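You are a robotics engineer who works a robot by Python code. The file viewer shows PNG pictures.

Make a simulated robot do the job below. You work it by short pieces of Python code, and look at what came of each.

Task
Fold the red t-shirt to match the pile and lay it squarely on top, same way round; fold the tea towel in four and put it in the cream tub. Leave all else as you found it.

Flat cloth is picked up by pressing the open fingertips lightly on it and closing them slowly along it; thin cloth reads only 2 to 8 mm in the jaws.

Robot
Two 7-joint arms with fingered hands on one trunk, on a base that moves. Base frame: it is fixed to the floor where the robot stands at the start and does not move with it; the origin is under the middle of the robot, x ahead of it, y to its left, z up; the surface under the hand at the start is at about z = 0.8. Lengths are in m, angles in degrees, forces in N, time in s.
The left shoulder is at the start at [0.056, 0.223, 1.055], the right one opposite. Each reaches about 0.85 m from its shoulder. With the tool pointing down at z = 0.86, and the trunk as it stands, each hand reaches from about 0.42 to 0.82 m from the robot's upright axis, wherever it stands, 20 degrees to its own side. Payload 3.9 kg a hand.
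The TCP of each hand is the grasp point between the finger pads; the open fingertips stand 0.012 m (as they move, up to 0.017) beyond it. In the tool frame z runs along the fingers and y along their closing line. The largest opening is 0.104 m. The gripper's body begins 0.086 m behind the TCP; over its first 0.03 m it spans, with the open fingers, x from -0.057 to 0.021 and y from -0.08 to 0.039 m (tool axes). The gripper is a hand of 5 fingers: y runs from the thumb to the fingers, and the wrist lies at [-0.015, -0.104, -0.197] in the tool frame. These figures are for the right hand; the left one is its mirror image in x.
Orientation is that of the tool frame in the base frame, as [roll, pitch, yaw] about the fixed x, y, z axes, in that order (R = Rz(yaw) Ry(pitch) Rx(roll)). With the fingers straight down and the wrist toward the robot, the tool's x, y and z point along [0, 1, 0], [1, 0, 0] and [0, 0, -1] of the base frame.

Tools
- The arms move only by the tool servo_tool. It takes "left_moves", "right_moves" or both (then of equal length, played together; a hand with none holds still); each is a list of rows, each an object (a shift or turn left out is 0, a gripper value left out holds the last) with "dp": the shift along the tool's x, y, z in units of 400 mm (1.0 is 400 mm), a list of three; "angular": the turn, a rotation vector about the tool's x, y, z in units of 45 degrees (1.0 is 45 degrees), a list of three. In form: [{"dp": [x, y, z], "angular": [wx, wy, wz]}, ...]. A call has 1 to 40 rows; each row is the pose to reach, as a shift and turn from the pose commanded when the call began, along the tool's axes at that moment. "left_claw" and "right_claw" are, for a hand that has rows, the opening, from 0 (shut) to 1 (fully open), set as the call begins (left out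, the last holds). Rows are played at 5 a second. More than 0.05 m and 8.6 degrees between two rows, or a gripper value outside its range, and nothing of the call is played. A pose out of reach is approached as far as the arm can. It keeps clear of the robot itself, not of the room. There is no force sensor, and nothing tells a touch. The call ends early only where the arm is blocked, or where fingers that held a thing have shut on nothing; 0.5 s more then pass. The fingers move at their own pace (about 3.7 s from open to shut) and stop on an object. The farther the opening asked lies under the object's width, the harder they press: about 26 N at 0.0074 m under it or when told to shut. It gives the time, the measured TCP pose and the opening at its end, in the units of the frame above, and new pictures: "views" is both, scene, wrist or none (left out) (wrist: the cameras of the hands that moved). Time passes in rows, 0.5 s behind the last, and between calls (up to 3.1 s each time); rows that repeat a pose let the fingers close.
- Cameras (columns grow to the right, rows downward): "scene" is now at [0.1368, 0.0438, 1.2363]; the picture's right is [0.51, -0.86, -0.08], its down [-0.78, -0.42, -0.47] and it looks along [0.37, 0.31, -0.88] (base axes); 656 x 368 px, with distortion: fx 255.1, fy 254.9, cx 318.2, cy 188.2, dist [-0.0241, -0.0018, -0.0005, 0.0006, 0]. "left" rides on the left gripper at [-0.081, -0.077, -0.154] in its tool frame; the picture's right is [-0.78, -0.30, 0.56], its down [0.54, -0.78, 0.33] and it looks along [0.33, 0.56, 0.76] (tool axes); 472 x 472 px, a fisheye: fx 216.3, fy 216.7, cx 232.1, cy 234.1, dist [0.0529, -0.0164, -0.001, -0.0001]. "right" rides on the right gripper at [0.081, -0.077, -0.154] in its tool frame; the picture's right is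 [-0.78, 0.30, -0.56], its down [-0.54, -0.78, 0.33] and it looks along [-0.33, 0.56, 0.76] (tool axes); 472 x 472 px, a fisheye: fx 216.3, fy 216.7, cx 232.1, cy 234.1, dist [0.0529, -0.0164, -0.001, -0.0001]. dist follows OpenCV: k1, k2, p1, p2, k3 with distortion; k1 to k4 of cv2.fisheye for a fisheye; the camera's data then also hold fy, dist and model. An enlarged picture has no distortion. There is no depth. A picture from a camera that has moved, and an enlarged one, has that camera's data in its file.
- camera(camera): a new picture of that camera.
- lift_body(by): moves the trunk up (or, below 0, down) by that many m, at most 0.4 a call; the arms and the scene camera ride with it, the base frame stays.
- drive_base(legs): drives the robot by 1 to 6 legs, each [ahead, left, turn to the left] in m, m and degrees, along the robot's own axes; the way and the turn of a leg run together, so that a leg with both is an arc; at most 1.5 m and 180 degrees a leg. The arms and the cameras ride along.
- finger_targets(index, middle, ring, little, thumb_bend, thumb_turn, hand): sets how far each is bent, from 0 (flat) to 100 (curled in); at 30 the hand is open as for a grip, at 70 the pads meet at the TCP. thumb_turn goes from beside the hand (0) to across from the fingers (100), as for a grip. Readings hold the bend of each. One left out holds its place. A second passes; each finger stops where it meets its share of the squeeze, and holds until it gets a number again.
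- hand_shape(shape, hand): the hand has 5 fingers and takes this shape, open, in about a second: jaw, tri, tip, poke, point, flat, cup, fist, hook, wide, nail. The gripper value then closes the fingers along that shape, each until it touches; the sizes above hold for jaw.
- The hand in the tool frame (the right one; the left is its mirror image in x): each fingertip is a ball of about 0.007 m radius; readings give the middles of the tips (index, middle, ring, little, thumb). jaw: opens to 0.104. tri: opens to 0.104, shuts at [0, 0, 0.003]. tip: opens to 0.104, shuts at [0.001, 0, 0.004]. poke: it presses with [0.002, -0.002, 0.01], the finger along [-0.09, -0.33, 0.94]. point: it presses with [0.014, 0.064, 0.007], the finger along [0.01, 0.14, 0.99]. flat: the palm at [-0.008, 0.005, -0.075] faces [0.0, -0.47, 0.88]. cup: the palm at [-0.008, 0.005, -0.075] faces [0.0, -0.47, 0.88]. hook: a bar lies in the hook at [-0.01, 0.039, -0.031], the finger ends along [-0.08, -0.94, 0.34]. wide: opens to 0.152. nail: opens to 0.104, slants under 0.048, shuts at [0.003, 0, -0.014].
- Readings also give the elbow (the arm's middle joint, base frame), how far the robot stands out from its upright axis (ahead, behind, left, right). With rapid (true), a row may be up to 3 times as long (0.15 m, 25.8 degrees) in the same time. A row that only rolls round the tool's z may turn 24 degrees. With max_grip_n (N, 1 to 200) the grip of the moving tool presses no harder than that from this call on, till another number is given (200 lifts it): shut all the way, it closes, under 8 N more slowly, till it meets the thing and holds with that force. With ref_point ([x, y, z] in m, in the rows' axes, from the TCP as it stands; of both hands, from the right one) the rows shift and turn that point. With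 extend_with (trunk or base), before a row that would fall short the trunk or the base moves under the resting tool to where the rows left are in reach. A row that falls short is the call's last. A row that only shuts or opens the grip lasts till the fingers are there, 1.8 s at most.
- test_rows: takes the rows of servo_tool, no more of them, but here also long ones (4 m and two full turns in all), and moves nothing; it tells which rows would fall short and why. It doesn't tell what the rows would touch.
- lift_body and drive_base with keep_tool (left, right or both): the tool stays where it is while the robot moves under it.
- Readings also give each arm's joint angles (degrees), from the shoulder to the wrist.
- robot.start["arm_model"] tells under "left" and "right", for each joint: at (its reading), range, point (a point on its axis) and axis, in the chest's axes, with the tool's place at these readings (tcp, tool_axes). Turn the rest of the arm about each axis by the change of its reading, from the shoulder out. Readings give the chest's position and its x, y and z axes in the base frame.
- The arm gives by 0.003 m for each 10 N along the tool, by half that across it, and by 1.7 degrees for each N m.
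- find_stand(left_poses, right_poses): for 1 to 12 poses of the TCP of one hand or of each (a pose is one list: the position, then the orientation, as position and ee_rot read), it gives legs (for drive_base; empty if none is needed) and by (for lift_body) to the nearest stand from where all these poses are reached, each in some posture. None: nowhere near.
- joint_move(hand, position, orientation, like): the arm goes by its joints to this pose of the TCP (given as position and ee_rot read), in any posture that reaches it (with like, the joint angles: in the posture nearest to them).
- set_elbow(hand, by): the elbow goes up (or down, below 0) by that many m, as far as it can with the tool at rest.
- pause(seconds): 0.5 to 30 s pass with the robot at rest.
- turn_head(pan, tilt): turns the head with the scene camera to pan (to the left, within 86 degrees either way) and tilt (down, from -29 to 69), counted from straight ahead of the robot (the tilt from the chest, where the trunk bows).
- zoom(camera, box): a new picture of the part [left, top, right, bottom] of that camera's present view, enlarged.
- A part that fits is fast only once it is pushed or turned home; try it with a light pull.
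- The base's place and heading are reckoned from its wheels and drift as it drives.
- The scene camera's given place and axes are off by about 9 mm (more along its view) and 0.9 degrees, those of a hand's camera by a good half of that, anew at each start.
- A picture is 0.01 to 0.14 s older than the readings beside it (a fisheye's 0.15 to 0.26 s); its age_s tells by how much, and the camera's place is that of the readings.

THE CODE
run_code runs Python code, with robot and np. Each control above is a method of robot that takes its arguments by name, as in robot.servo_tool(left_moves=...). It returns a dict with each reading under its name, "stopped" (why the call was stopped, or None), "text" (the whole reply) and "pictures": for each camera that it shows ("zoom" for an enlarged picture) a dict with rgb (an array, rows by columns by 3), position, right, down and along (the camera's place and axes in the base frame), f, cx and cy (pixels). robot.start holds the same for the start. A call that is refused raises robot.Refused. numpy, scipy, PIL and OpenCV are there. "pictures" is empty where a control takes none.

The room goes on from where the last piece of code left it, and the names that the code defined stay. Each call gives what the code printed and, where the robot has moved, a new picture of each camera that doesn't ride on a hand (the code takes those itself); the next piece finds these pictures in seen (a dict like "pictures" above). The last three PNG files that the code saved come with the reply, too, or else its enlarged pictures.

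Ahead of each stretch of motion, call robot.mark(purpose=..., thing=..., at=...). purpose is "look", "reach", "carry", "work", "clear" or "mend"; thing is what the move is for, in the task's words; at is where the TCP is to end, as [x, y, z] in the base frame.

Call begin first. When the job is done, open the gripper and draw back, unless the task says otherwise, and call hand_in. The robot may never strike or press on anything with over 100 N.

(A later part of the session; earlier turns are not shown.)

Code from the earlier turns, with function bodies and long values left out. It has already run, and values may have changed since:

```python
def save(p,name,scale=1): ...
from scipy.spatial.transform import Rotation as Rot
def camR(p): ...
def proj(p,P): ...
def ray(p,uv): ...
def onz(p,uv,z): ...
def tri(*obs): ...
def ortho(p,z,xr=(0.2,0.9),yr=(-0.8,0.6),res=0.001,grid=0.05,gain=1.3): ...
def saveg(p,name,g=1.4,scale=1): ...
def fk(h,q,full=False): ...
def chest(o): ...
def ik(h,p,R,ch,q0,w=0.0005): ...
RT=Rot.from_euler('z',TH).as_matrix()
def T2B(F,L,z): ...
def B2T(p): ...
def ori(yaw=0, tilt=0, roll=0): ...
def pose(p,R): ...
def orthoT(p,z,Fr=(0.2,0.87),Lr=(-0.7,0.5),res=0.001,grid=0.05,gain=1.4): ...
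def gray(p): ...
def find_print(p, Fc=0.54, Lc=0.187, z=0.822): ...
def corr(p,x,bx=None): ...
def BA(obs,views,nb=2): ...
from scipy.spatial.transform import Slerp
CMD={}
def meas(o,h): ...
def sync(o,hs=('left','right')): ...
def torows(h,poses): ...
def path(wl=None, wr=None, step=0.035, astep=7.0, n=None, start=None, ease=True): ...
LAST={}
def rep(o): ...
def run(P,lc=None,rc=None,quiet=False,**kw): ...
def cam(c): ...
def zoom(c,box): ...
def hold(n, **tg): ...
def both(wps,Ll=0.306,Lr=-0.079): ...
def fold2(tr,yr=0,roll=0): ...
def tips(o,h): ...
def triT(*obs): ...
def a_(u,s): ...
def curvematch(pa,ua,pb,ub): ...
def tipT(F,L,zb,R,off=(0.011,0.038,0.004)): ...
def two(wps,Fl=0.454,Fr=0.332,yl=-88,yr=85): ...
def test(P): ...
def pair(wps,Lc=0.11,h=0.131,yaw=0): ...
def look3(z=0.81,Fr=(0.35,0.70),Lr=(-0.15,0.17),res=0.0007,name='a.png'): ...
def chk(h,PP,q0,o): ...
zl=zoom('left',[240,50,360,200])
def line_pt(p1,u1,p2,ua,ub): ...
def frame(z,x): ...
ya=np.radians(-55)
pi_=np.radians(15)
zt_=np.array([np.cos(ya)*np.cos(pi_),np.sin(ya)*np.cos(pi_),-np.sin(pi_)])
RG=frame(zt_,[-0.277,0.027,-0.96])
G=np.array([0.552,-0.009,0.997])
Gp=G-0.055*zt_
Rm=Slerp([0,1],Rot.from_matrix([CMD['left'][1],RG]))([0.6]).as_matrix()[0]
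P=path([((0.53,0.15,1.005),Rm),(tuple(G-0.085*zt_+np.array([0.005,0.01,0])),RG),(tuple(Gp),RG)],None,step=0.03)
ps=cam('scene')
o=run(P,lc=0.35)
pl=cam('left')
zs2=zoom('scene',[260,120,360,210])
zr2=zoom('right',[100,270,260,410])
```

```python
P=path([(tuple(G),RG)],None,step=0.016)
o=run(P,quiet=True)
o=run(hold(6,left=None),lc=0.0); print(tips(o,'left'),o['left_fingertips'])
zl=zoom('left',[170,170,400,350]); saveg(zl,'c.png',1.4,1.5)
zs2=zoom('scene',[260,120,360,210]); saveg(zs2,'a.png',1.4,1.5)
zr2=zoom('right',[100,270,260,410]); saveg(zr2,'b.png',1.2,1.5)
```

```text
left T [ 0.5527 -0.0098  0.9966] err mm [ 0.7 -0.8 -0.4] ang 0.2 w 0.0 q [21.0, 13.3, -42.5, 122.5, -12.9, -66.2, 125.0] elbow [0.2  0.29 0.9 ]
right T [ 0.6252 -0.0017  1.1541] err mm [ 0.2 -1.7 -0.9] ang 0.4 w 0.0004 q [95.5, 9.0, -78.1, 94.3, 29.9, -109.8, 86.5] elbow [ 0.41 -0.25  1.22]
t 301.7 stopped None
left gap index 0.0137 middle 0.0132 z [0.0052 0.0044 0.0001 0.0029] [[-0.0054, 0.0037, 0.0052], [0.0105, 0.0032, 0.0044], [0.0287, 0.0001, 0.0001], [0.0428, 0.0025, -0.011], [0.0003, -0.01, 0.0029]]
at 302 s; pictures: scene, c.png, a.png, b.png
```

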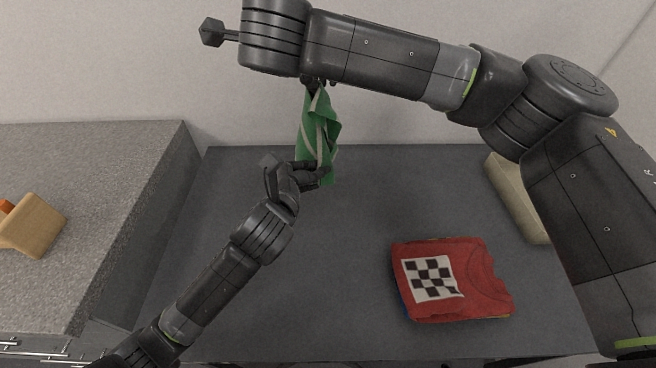

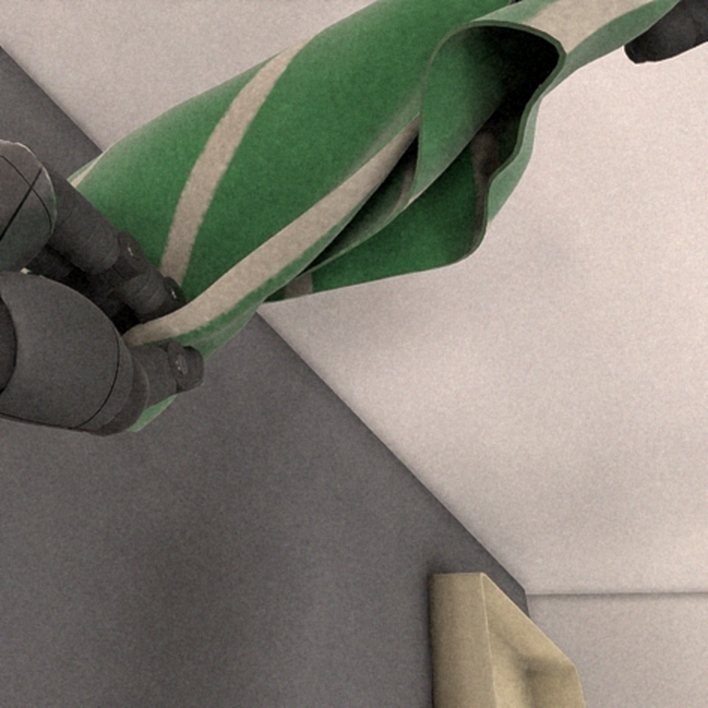

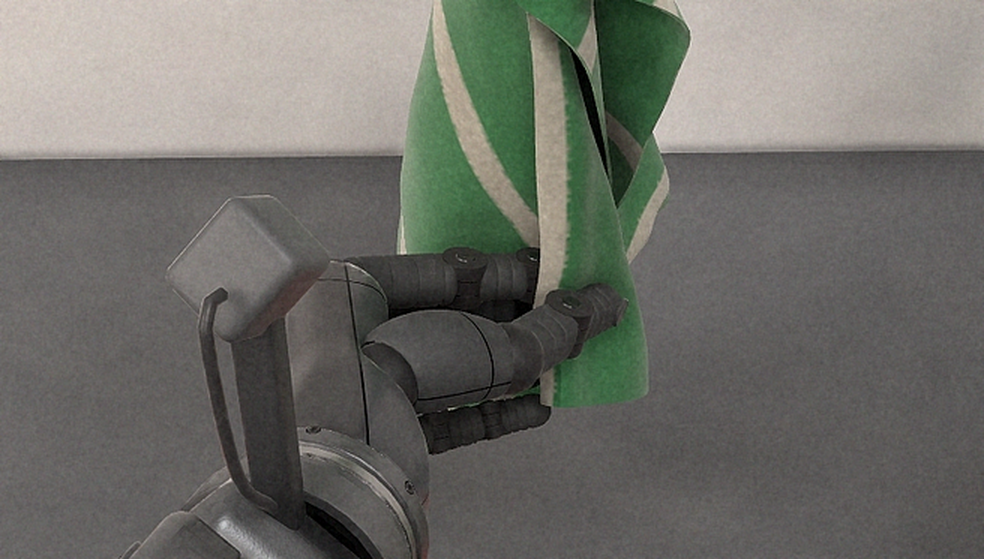

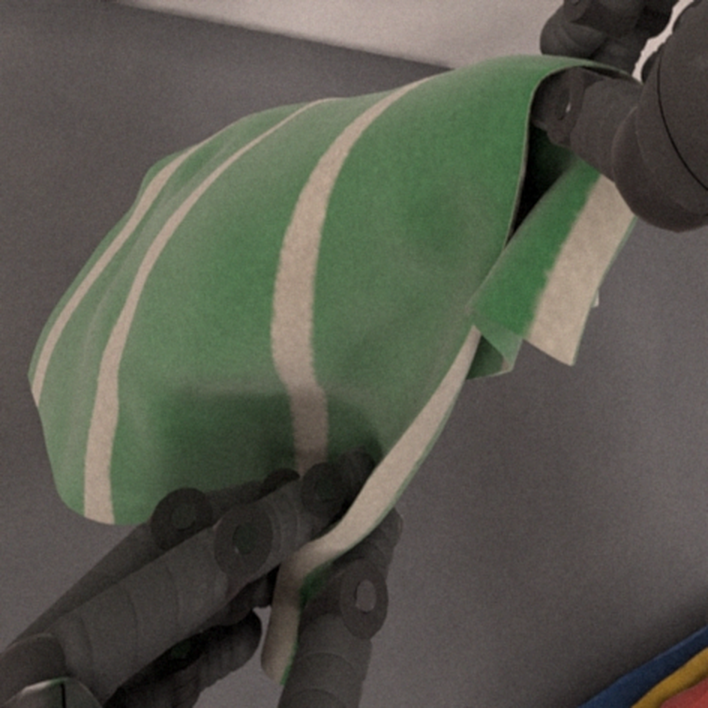

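```python
RL=ori(-17,12)
Rm=Slerp([0,1],Rot.from_matrix([RG,RL]))([0.5]).as_matrix()[0]
wl=[((0.565,0.13,1.025),Rm),((0.59,0.212,1.075),RL)]
wr=[((0.612,0.008,1.115),ori(3,17)),((0.601,0.03,1.075),ori(17,12))]
P=path(wl,wr,step=0.025)
print(test(P)[:300],len(P['left']))
def clear(P):
    for (pl_,Rl),(pr_,Rr) in zip(P['left'],P['right']):
        cl=pl_+Rl@np.array([-0.081,-0.077,-0.154]); cr=pr_+Rr@np.array([0.081,-0.077,-0.154])
        wl_=pl_+Rl@np.array([0.015,-0.104,-0.197]); wr_=pr_+Rr@np.array([-0.015,-0.104,-0.197])
        gl=pl_+Rl@np.array([0,-0.003,0.003]); gr=pr_+Rr@np.array([0,-0.014,0.001])
        print('cams %.3f cl-wr %.3f cr-wl %.3f pinch %.3f'%tuple(np.linalg.norm(x) for x in (cl-cr,cl-wr_,cr-wl_,gl-gr)))
clear({h:P[h][::2]+[P[h][-1]] for h in P})
q=chk('left',P['left'][::3]+[P['left'][-1]],LAST['o']['left_joint angles'],LAST['o'])
```

```text
every row is in reach
left fingertips at the last pose, as now bent (base frame): [[0.551, 0.299, 1.071], [0.552, 0.316, 1.072], [0.551, 0.333, 1.075], [0.552, 0.348, 1.087], [0.538, 0.307, 1.069]]
right fingertips at the last pose, as now bent (base frame): [[0.579, 0.13, 1.073], [0.587, 0.118, 1.0 17
cams 0.161 cl-wr 0.156 cr-wl 0.256 pinch 0.160
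cams 0.127 cl-wr 0.152 cr-wl 0.223 pinch 0.148
cams 0.103 cl-wr 0.160 cr-wl 0.203 pinch 0.145
cams 0.092 cl-wr 0.173 cr-wl 0.195 pinch 0.149
cams 0.089 cl-wr 0.184 cr-wl 0.194 pinch 0.156
cams 0.087 cl-wr 0.189 cr-wl 0.192 pinch 0.164
cams 0.087 cl-wr 0.193 cr-wl 0.194 pinch 0.173
cams 0.089 cl-wr 0.195 cr-wl 0.195 pinch 0.182
cams 0.091 cl-wr 0.195 cr-wl 0.196 pinch 0.187
cams 0.091 cl-wr 0.195 cr-wl 0.196 pinch 0.187
[0.552 0.002 0.998] [ 16.   9. -35. 124.  -9. -65. 112.] 0.0 0.0 elbow [0.18 0.27 0.88] pole 0.85
[0.557 0.061 1.007] [ 22.  22. -29. 127.  10. -68.  96.] 0.0 0.0 elbow [0.21 0.34 0.91] pole 0.93
[0.562 0.112 1.019] [ 33.  38. -32. 126.  27. -68.  86.] 0.0 0.0 elbow [0.24 0.42 0.98] pole 1.01
[0.569 0.152 1.034] [ 48.  51. -42. 123.  41. -65.  74.] 0.0 0.0 elbow [0.25 0.47 1.06] pole 1.06
[0.579 0.186 1.052] [ 69.  59. -61. 119.  53. -62.  60.] 0.0 0.0 elbow [0.26 0.5  1.13] pole 1.09
[0.589 0.21  1.072] [ 83.  59. -70. 114.  60. -64.  44.] 0.0 0.0 elbow [0.27 0.5  1.17] pole 1.09
[0.59  0.212 1.075] [ 84.  58. -71. 114.  61. -64.  41.] 0.0 0.0 elbow [0.27 0.5  1.18] pole 1.09
at 302 s; pictures: scene
```

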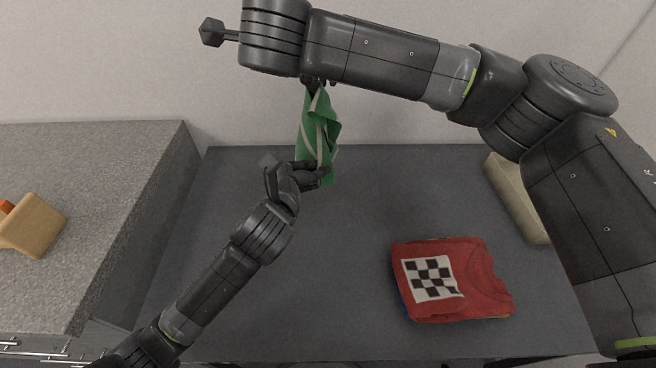

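```python
wl=[((0.565,0.10,1.06),Rm),((0.59,0.20,1.11),RL)]
wr=[((0.614,-0.028,1.14),ori(3,19)),((0.601,0.018,1.11),ori(17,12))]
P=path(wl,wr,step=0.025)
tx=test(P); print(tx[:30],len(P['left']))
clear({h:P[h][::3]+[P[h][-1]] for h in P})
if 'every row is in reach' in tx:
    robot.mark(purpose='mend',thing='tea towel: spread it between both hands',at=list(T2B(0.59,0.20,1.11)))
    o=run(P); print(tips(o,'left'),tips(o,'right'))
    zs2=zoom('scene',[180,70,380,230]); saveg(zs2,'a.png',1.4,1.5)
    pl=cam('left'); pr=cam('right'); saveg(pl,'b.png',1.3,2); saveg(pr,'c.png',1.3,2)
```

```text
every row is in reach
left fin 17
cams 0.160 cl-wr 0.154 cr-wl 0.255 pinch 0.159
cams 0.106 cl-wr 0.149 cr-wl 0.206 pinch 0.141
cams 0.084 cl-wr 0.168 cr-wl 0.190 pinch 0.146
cams 0.088 cl-wr 0.188 cr-wl 0.195 pinch 0.163
cams 0.091 cl-wr 0.195 cr-wl 0.198 pinch 0.177
cams 0.091 cl-wr 0.196 cr-wl 0.197 pinch 0.186
cams 0.091 cl-wr 0.195 cr-wl 0.196 pinch 0.187
left T [0.5897 0.1991 1.1101] err mm [-0.3 -0.9  0.1] ang 0.4 w 0.0 q [70.3, 47.9, -45.2, 112.7, 57.1, -82.2, 34.4] elbow [0.3  0.46 1.13]
right T [0.6006 0.0176 1.1094] err mm [-0.4 -0.4 -0.6] ang 0.3 w 0.0004 q [90.3, 22.1, -72.9, 101.9, 49.3, -81.9, 59.9] elbow [ 0.4  -0.32  1.2 ]
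t 305.5 stopped None
left gap index 0.0114 middle 0.0074 z [ 0.0052  0.004  -0.0005  0.0045] right gap index 0.0135 middle 0.0145 z [0.0001 0.0008 0.001  0.0022]
at 306 s; pictures: scene, a.png, b.png, c.png
```

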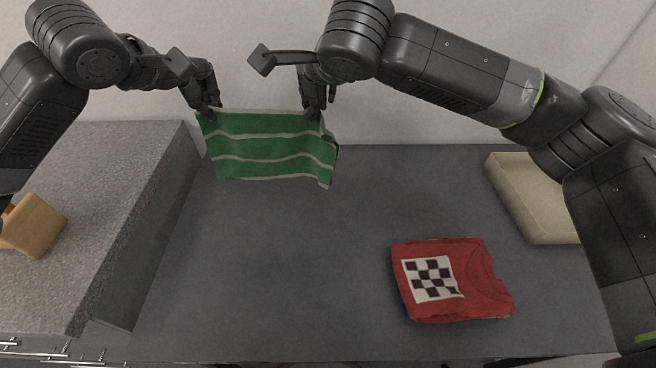

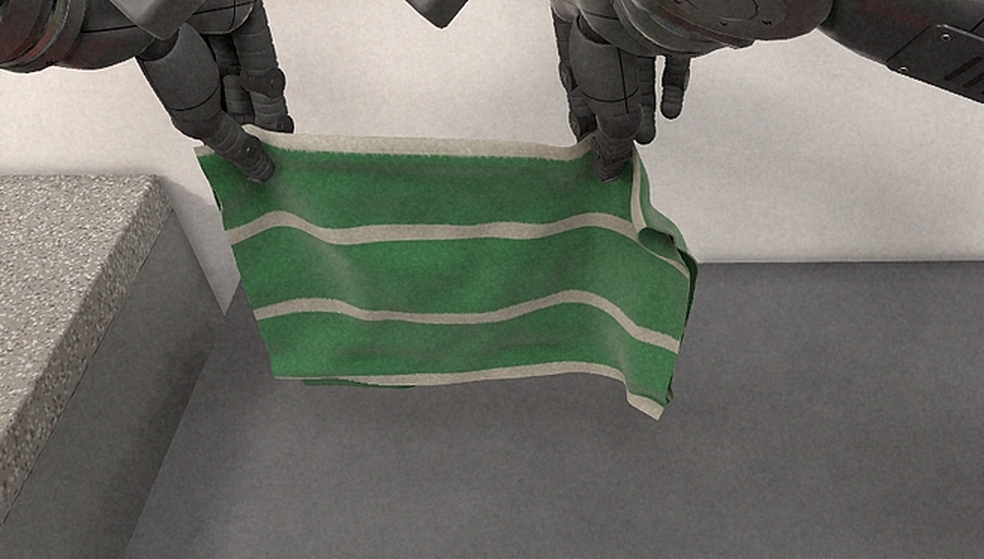

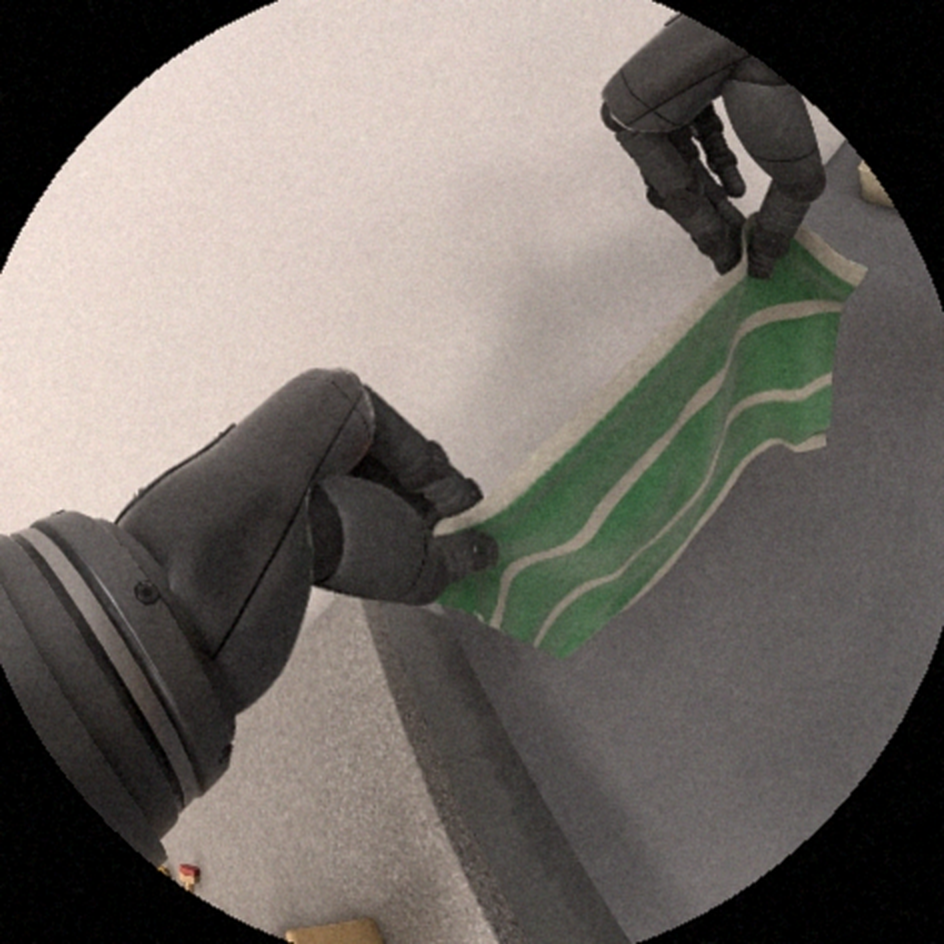

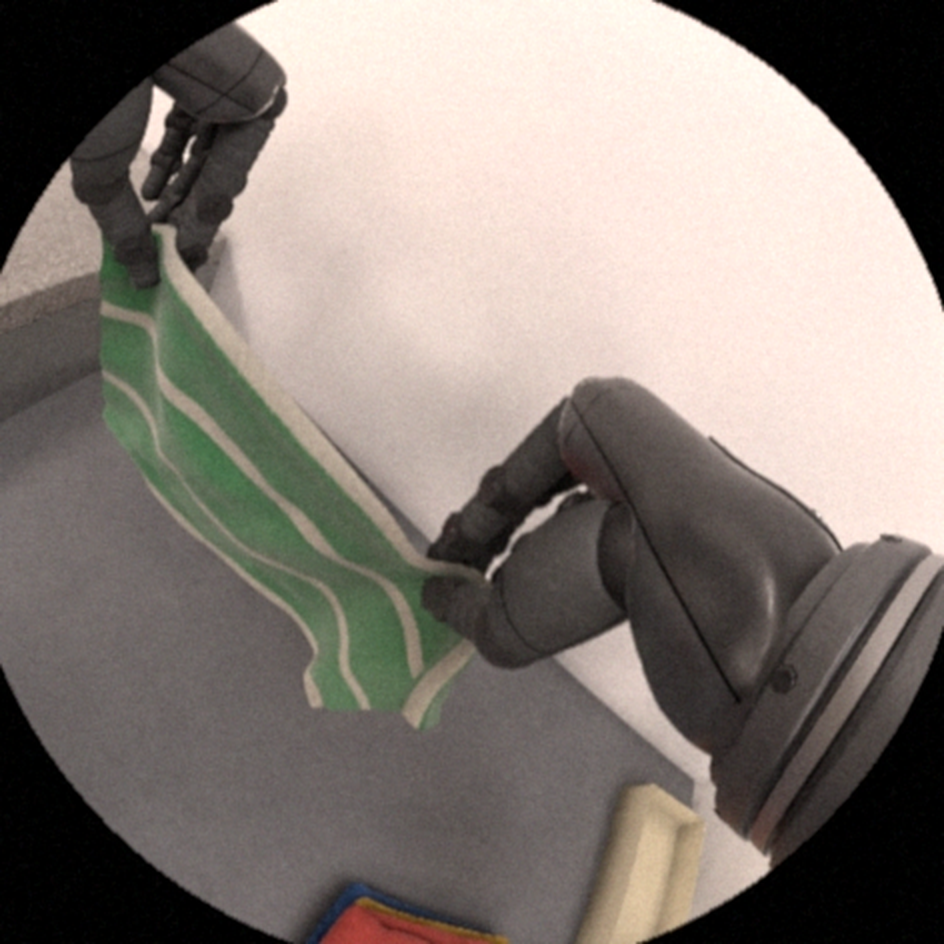

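```python
wl=[((0.622,0.183,1.04),ori(-17,12)),((0.585,0.188,0.995),ori(-17,12)),((0.50,0.202,0.925),ori(-17,10)),((0.425,0.213,0.862),ori(-17,7)),((0.388,0.216,0.824),ori(-17,5))]
wr=[((0.633,0.005,1.04),ori(17,12)),((0.596,0.010,0.995),ori(17,12)),((0.511,0.024,0.925),ori(17,10)),((0.436,0.035,0.862),ori(17,7)),((0.399,0.038,0.824),ori(17,5))]
P=path(wl,wr,step=0.022)
tx=test(P); print(tx[:300],len(P['left']))
if 'every row is in reach' in tx:
    robot.mark(purpose='mend',thing='tea towel: lay it flat on the table, folded in two',at=list(T2B(0.388,0.216,0.824)))
    o=run(P); print(tips(o,'left'),tips(o,'right'))
    ps,pl,pr=look3(Fr=(0.30,0.66),Lr=(-0.1,0.32),res=0.0009)
    saveg(pl,'b.png',1.3,2); saveg(pr,'c.png',1.3,2)
```

```text
every row is in reach
left fingertips at the last pose, as now bent (base frame): [[0.351, 0.269, 0.82], [0.349, 0.289, 0.82], [0.35, 0.304, 0.824], [0.354, 0.319, 0.837], [0.339, 0.276, 0.82]]
right fingertips at the last pose, as now bent (base frame): [[0.379, 0.104, 0.823], [0.386, 0.092, 0.822] 23
left T [0.3882 0.2156 0.8244] err mm [ 0.2 -0.4  0.4] ang 0.2 w 0.0 q [20.6, 68.2, -59.4, 137.4, 10.8, -57.1, 61.6] elbow [0.14 0.53 1.07]
right T [0.3993 0.0381 0.824 ] err mm [0.3 0.1 0. ] ang 0.2 w 0.0004 q [57.1, 20.2, -97.6, 122.1, 10.3, -88.9, 86.7] elbow [ 0.34 -0.31  1.02]
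t 315.3 stopped None
left gap index 0.0114 middle 0.0074 z [ 0.0052  0.004  -0.0005  0.0045] right gap index 0.0135 middle 0.0145 z [0.0001 0.0008 0.001  0.0022]
at 316 s; pictures: scene, a.png, b.png, c.png
```

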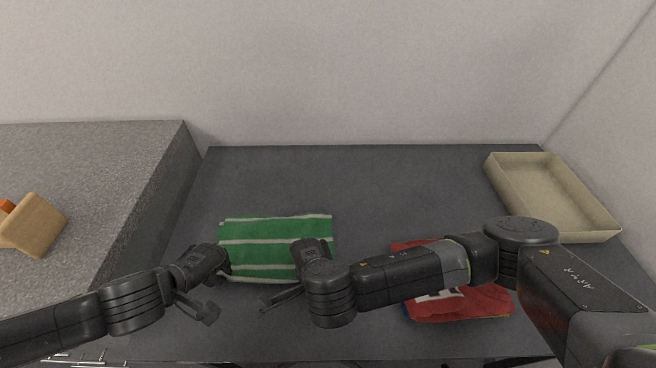

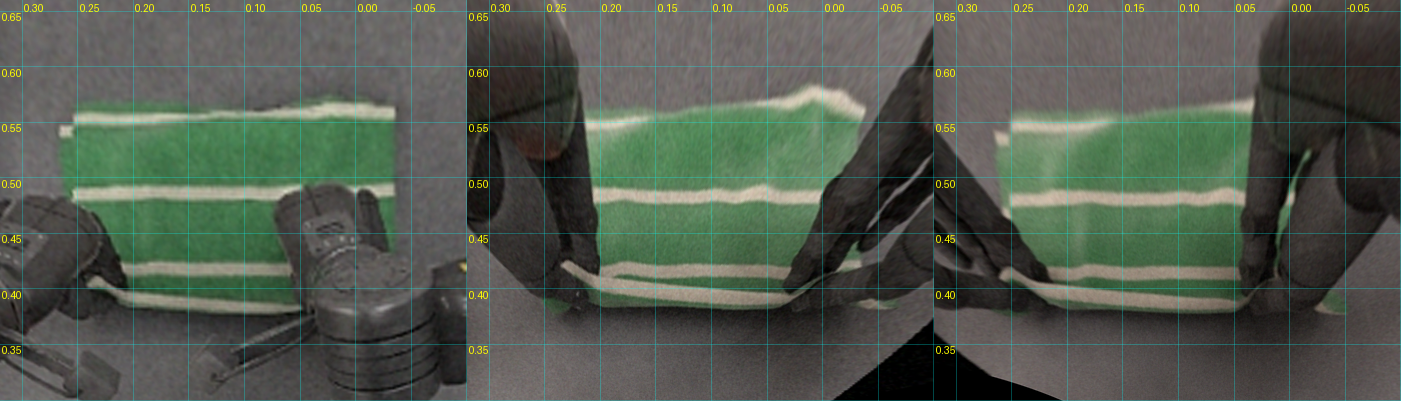

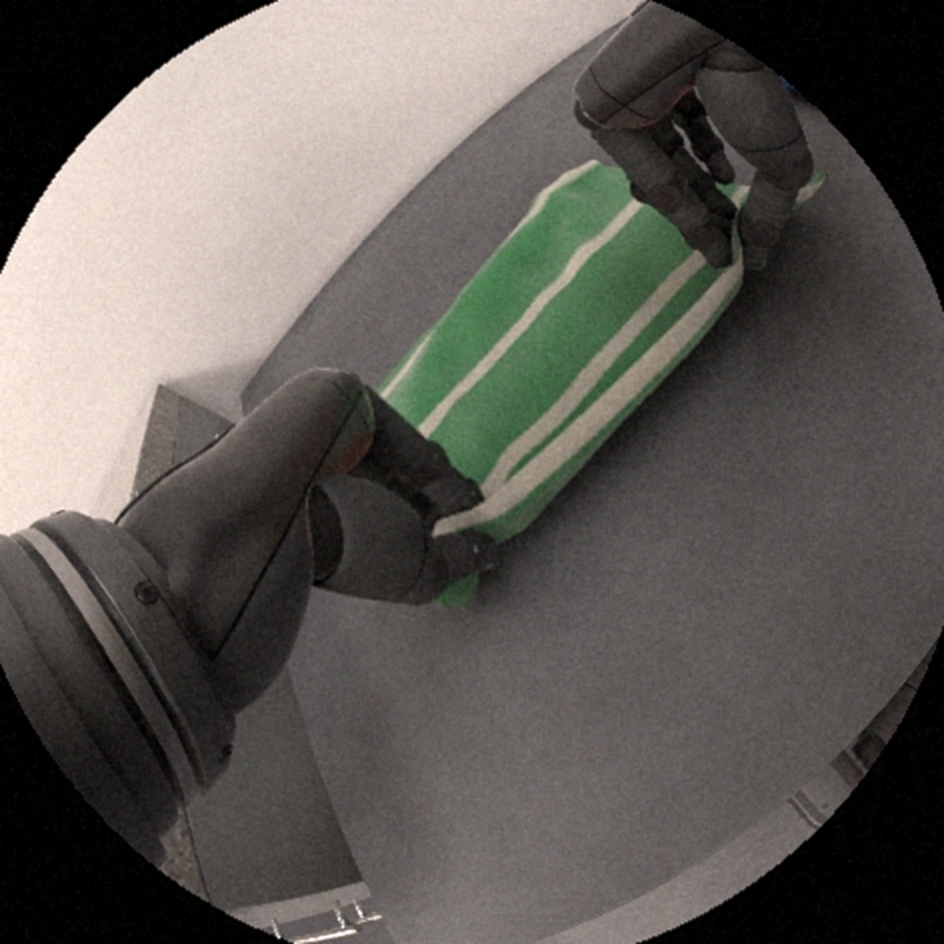

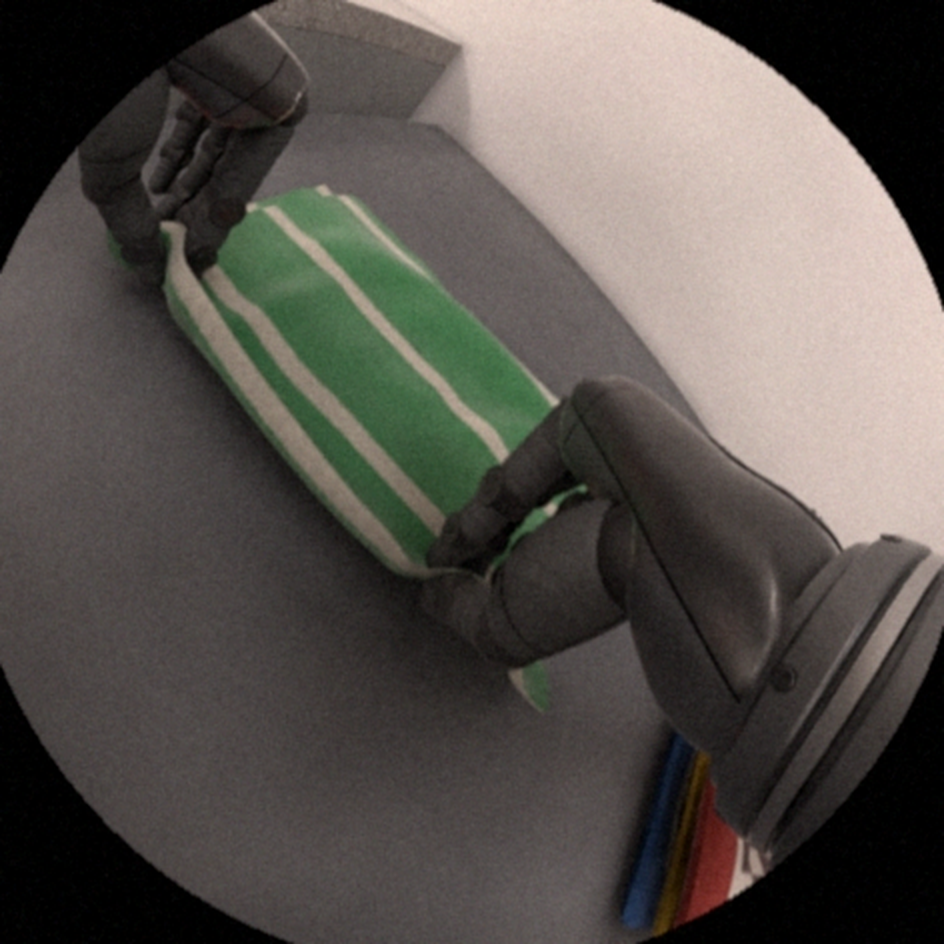

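```python
zs2=zoom('scene',[210,200,345,260]); saveg(zs2,'a.png',1.4,1.5)
zl=zoom('left',[180,70,330,220]); saveg(zl,'b.png',1.4,1.5)
zr=zoom('right',[120,80,290,220]); saveg(zr,'c.png',1.2,1.5)
```

```text
at 320 s; pictures: a.png, b.png, c.png
```

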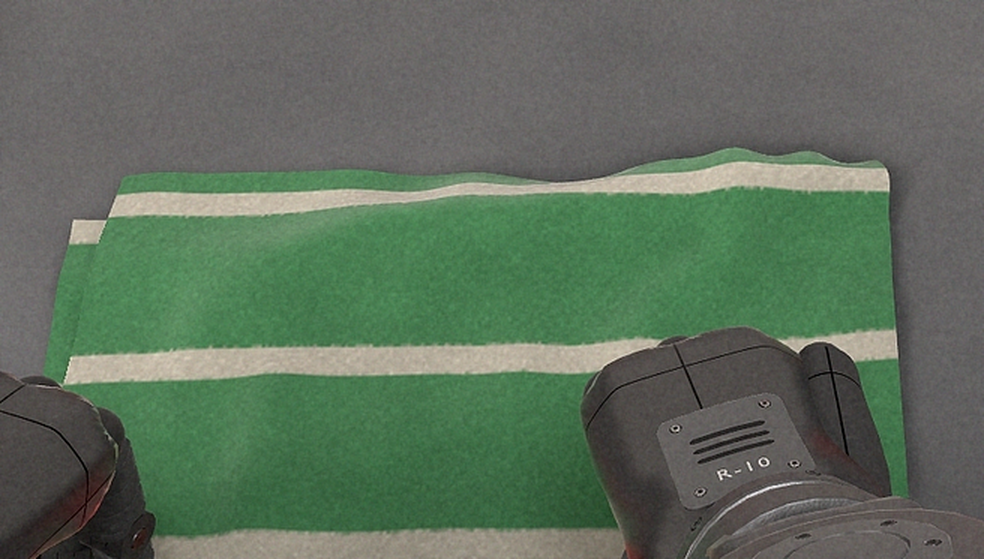

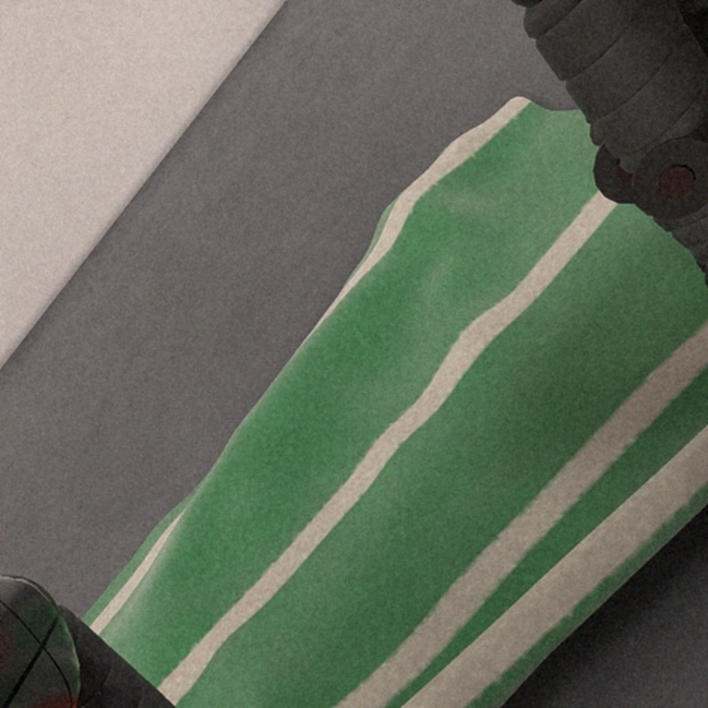

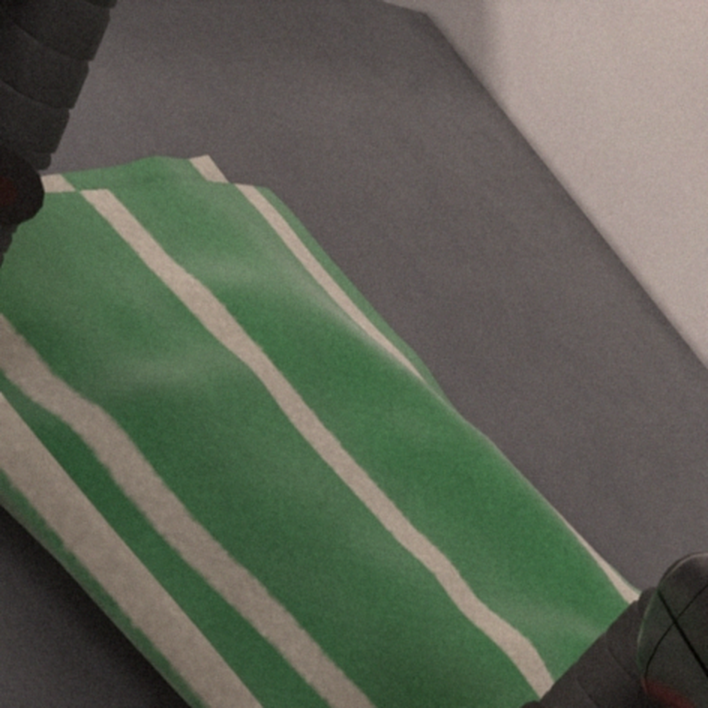

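```python
wl=[((0.368,0.216,0.826),ori(-17,-2))]
wr=[((0.379,0.038,0.826),ori(17,-2))]
P=path(wl,wr,n=7,ease=False)
tx=test(P); print(tx[:30],len(P['left']))
if 'every row is in reach' in tx:
    robot.mark(purpose='clear',thing='tea towel: let go of the folded edge',at=list(T2B(0.368,0.216,0.826)))
    o=run(P,lc=0.42,rc=0.42); print(tips(o,'left'),tips(o,'right'))
    ps,pl,pr=look3(Fr=(0.30,0.66),Lr=(-0.1,0.32),res=0.0009)
    saveg(pl,'b.png',1.3,2); saveg(pr,'c.png',1.3,2)
```

```text
every row is in reach
left fin 7
left T [0.3677 0.2153 0.8266] err mm [-0.3 -0.7  0.6] ang 0.2 w 0.0428 q [23.6, 67.8, -59.8, 139.3, 20.1, -63.5, 57.9] elbow [0.15 0.53 1.07]
right T [0.3788 0.0374 0.8253] err mm [-0.2 -0.6 -0.7] ang 0.2 w 0.041 q [57.0, 19.1, -94.6, 122.6, 19.2, -91.5, 84.8] elbow [ 0.34 -0.31  1.01]
t 324.9 stopped None
left gap index 0.0585 middle 0.0594 z [0.0037 0.0039 0.0012 0.0023] right gap index 0.0595 middle 0.0592 z [0.0038 0.0041 0.0004 0.0031]
at 325 s; pictures: scene, a.png, b.png, c.png
```

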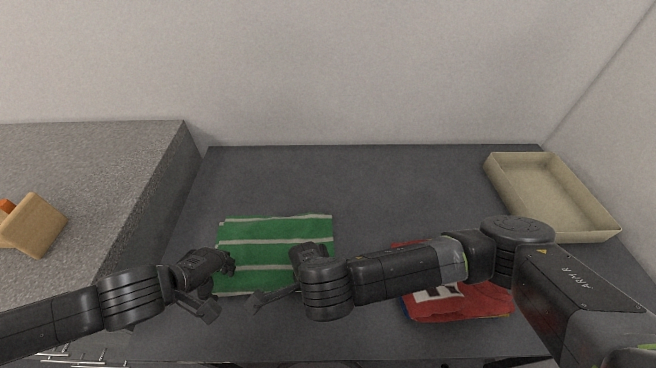

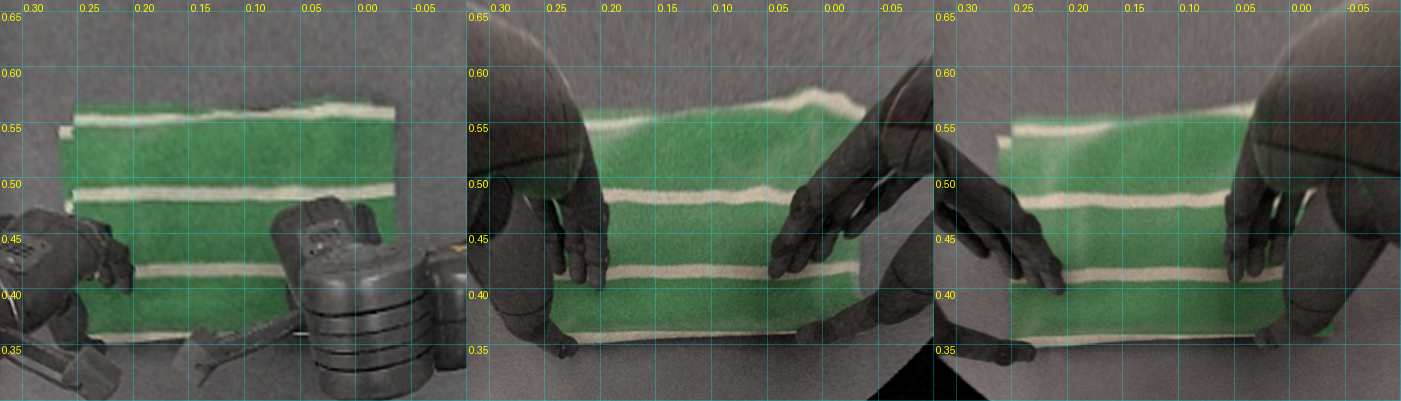

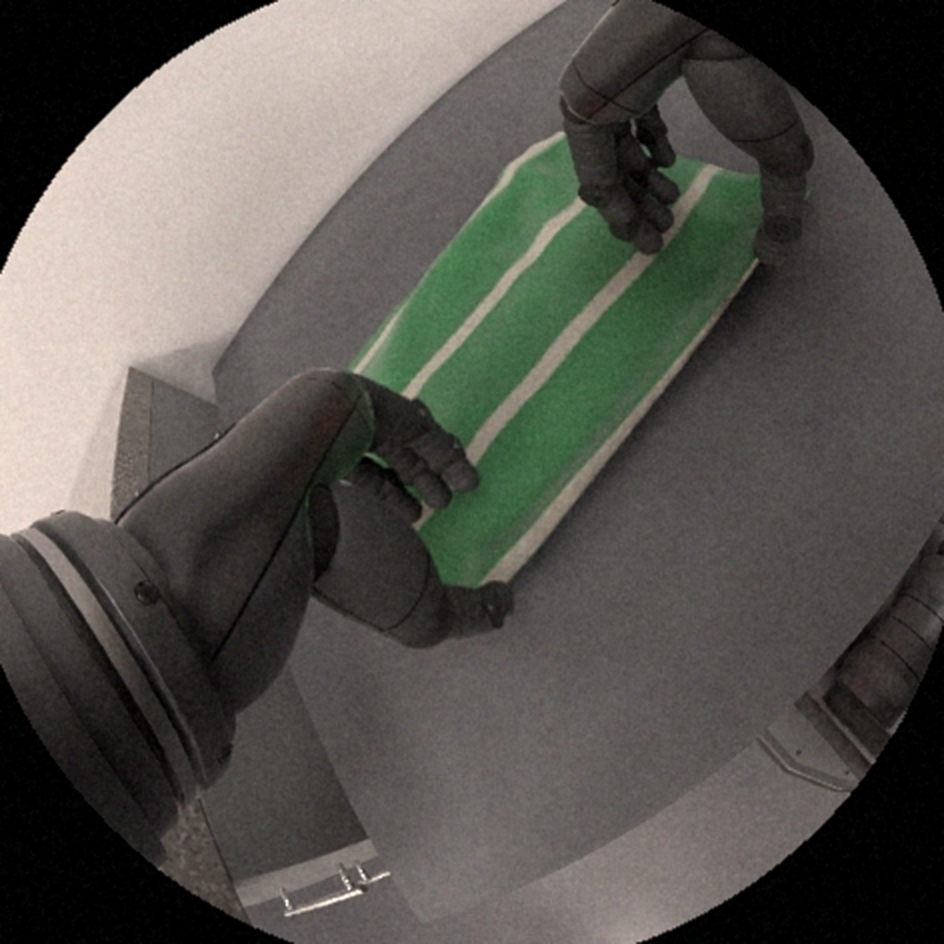

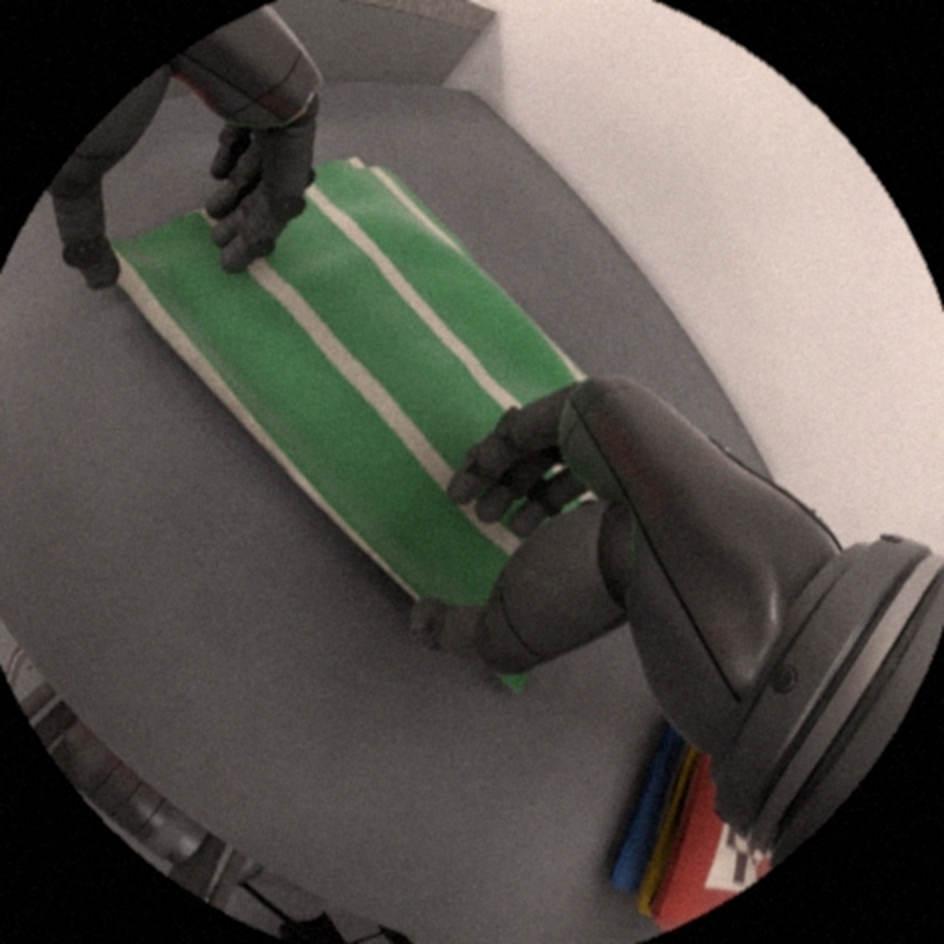

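```python
o=LAST['o']; ch=chest(o)
def reach(h,p,R,q0):
    q,e,a=ik(h,T2B(*p),R,ch,np.array(q0,float)); T,A,J=fk(h,q,True); el=B2T(ch[0]+ch[1]@J[3])
    print(h,p,q.round(0),round(e*1000,1),round(a,1),'elbow',el.round(2))
qR=[73,46,-90,111,85,-52,-24]; qL=[66,2,-67,54,87,-62,-50]
print((RT.T@ori(85,5,10)).round(2))
for L,z in [(0.225,0.812)]:
    reach('right',(0.528,L,z),ori(85,8),qR); reach('left',(0.378,L,z),ori(-88,-6),[50,50,-60,120,60,-60,0])
for L,z in [(-0.10,1.06),(-0.13,1.03),(-0.265,0.92),(-0.15,0.83)]:
    for r in (0,-12,12): 
        print(r,end=' '); reach('right',(0.704,L,z),ori(85,5,r),qR)
    reach('left',(0.554,L,z),ori(-88,5),qL)
```

```text
[[-0.98  0.1  -0.16]
 [ 0.09  0.99  0.1 ]
 [ 0.17  0.09 -0.98]]
right (0.528, 0.225, 0.812) [ 61.  -7. -78.  53.  83. -45. -38.] 0.0 0.0 elbow [ 0.36 -0.16  1.04]
left (0.378, 0.225, 0.812) [ 37.  65. -60. 117.  85. -58. -48.] 0.0 0.0 elbow [0.18 0.52 1.08]
0 right (0.704, -0.1, 1.06) [ 91.   9. -57.  21.  99. -89. -73.] 0.0 0.0 elbow [ 0.41 -0.25  1.2 ]
-12 right (0.704, -0.1, 1.06) [ 85.  22. -61.  50.  99. -76. -65.] 0.0 0.0 elbow [ 0.39 -0.32  1.17]
12 right (0.704, -0.1, 1.06) [ 94.   4. -67.   7. 110. -93. -73.] 15.1 4.8 elbow [ 0.41 -0.22  1.22]
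left (0.554, -0.1, 1.06) [ 86.  10. -71.  74.  98. -68. -28.] 0.0 0.0 elbow [0.41 0.27 1.17]
0 right (0.704, -0.13, 1.03) [ 88.  12. -57.  22.  99. -88. -76.] 0.0 0.0 elbow [ 0.41 -0.27  1.18]
-12 right (0.704, -0.13, 1.03) [ 81.  24. -59.  51.  99. -76. -69.] 0.0 0.0 elbow [ 0.39 -0.34  1.15]
12 right (0.704, -0.13, 1.03) [ 92.   7. -73.   7. 116. -93. -77.] 15.0 4.7 elbow [ 0.41 -0.24  1.2 ]
left (0.554, -0.13, 1.03) [ 84.   6. -73.  71.  96. -65. -28.] 0.0 0.0 elbow [0.41 0.24 1.16]
0 right (0.704, -0.265, 0.92) [  82.   19.  -72.    7.  116.  -86. -100.] 9.8 3.1 elbow [ 0.4  -0.3   1.15]
-12 right (0.704, -0.265, 0.92) [ 72.  28. -49.  33.  96. -80. -95.] 0.0 0.0 elbow [ 0.37 -0.36  1.11]
12 right (0.704, -0.265, 0.92) [ 83.  18. -78.   7. 120. -89. -93.] 27.2 8.7 elbow [ 0.4  -0.3   1.15]
left (0.554, -0.265, 0.92) [ 77. -22. -78.  33.  96. -54. -44.] 0.0 0.0 elbow [0.37 0.09 1.13]
0 right (0.704, -0.15, 0.83) [ 74.   8. -60.   7. 104. -74. -97.] 9.3 2.9 elbow [ 0.4  -0.24  1.1 ]
-12 right (0.704, -0.15, 0.83) [ 64.  18. -49.  34.  92. -67. -91.] 0.0 0.0 elbow [ 0.37 -0.3   1.06]
12 right (0.704, -0.15, 0.83) [ 73.   8. -50.   7.  93. -79. -90.] 26.7 8.5 elbow [ 0.4  -0.24  1.11]
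left (0.554, -0.15, 0.83) [ 63.  -1. -74.  56.  86. -53. -44.] 0.0 0.0 elbow [0.37 0.21 1.05]
at 325 s; pictures: none, as the robot has not moved
```

```python
wl=[((0.375,0.218,0.865),ori(-24,-2)),((0.38,0.224,0.875),ori(-55,-4)),((0.38,0.228,0.872),ori(-78,-6)),((0.378,0.228,0.868),ori(-86,-6)),((0.378,0.228,0.865),ori(-88,-6))]
wr=[((0.41,0.02,0.885),ori(15,0)),((0.54,-0.22,0.95),ori(6,2)),((0.60,-0.50,0.935),ori(0,0)),((0.607,-0.570,0.89),ori(0,0)),((0.607,-0.572,0.838),ori(0,0))]
P=path(wl,wr,step=0.04)
tx=test(P); print(tx[:500],len(P['left']))
q=chk('right',P['right'][::4]+[P['right'][-1]],LAST['o']['right_joint angles'],LAST['o'])
if 'every row is in reach' in tx:
    robot.mark(purpose='reach',thing="cream tub: bring it within both hands' reach",at=list(T2B(0.607,-0.572,0.815)))
    o=run(P,lc=0.45,rc=1.0); print(o['right_fingertips'])
    pr=cam('right'); saveg(pr,'b.png',1.3,2)
    zs=zoom('scene',[470,110,655,270]); saveg(zs,'a.png',1.4,1.5)
    zs2=zoom('scene',[195,200,345,305]); saveg(zs2,'c.png',1.4,1.5)
```

```text
every row is in reach
left fingertips at the last pose, as now bent (base frame): [[0.335, 0.257, 0.858], [0.352, 0.261, 0.858], [0.367, 0.264, 0.861], [0.383, 0.262, 0.874], [0.329, 0.316, 0.866]]
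right fingertips at the last pose, as now bent (base frame): [[0.721, -0.454, 0.833], [0.724, -0.47, 0.833], [0.726, -0.487, 0.837], [0.732, -0.501, 0.849], [0.664, -0.469, 0.834]] 24
[0.387 0.035 0.843] [ 65.  19. -98. 123.  24. -90.  90.] 0.0 0.0 elbow [ 0.37 -0.3   1.05] pole 0.44
[ 0.452 -0.031  0.916] [ 80.  31. -96. 127.  37. -84.  88.] 0.0 0.0 elbow [ 0.37 -0.37  1.14] pole 0.4
[ 0.519 -0.163  0.947] [ 74.  54. -81. 124.  44. -74.  66.] 0.0 0.0 elbow [ 0.29 -0.47  1.14] pole 0.29
[ 0.561 -0.295  0.949] [ 64.  67. -66. 112.  54. -63.  44.] 0.0 0.0 elbow [ 0.22 -0.51  1.13] pole 0.21
[ 0.59  -0.433  0.942] [ 54.  71. -53.  92.  67. -56.  19.] 0.0 0.0 elbow [ 0.19 -0.52  1.13] pole 0.18
[ 0.606 -0.564  0.903] [ 49.  64. -40.  62.  78. -54. -13.] 0.0 0.0 elbow [ 0.21 -0.51  1.1 ] pole 0.2
[ 0.607 -0.572  0.838] [ 42.  57. -32.  53.  75. -51. -21.] 0.0 0.0 elbow [ 0.22 -0.49  1.07] pole 0.22
left T [0.3783 0.2253 0.8653] err mm [ 0.3 -2.7  0.3] ang 0.3 w 0.0454 q [44.1, 68.6, -60.0, 122.4, 89.9, -62.4, -44.1] elbow [0.18 0.53 1.1 ]
right T [ 0.6071 -0.5727  0.8367] err mm [ 0.1 -0.7 -1.3] ang 0.2 w 0.0983 q [59.1, 64.7, -69.6, 53.9, 96.5, -38.8, -19.2] elbow [ 0.22 -0.5   1.12]
t 330.7 stopped None
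[[0.0061, 0.0594, 0.0032], [-0.0105, 0.0584, 0.0036], [-0.0278, 0.0595, 0.0003], [-0.0427, 0.0572, -0.0183], [0.0004, -0.0585, 0.0016]]
at 331 s; pictures: scene, b.png, a.png, c.png
```

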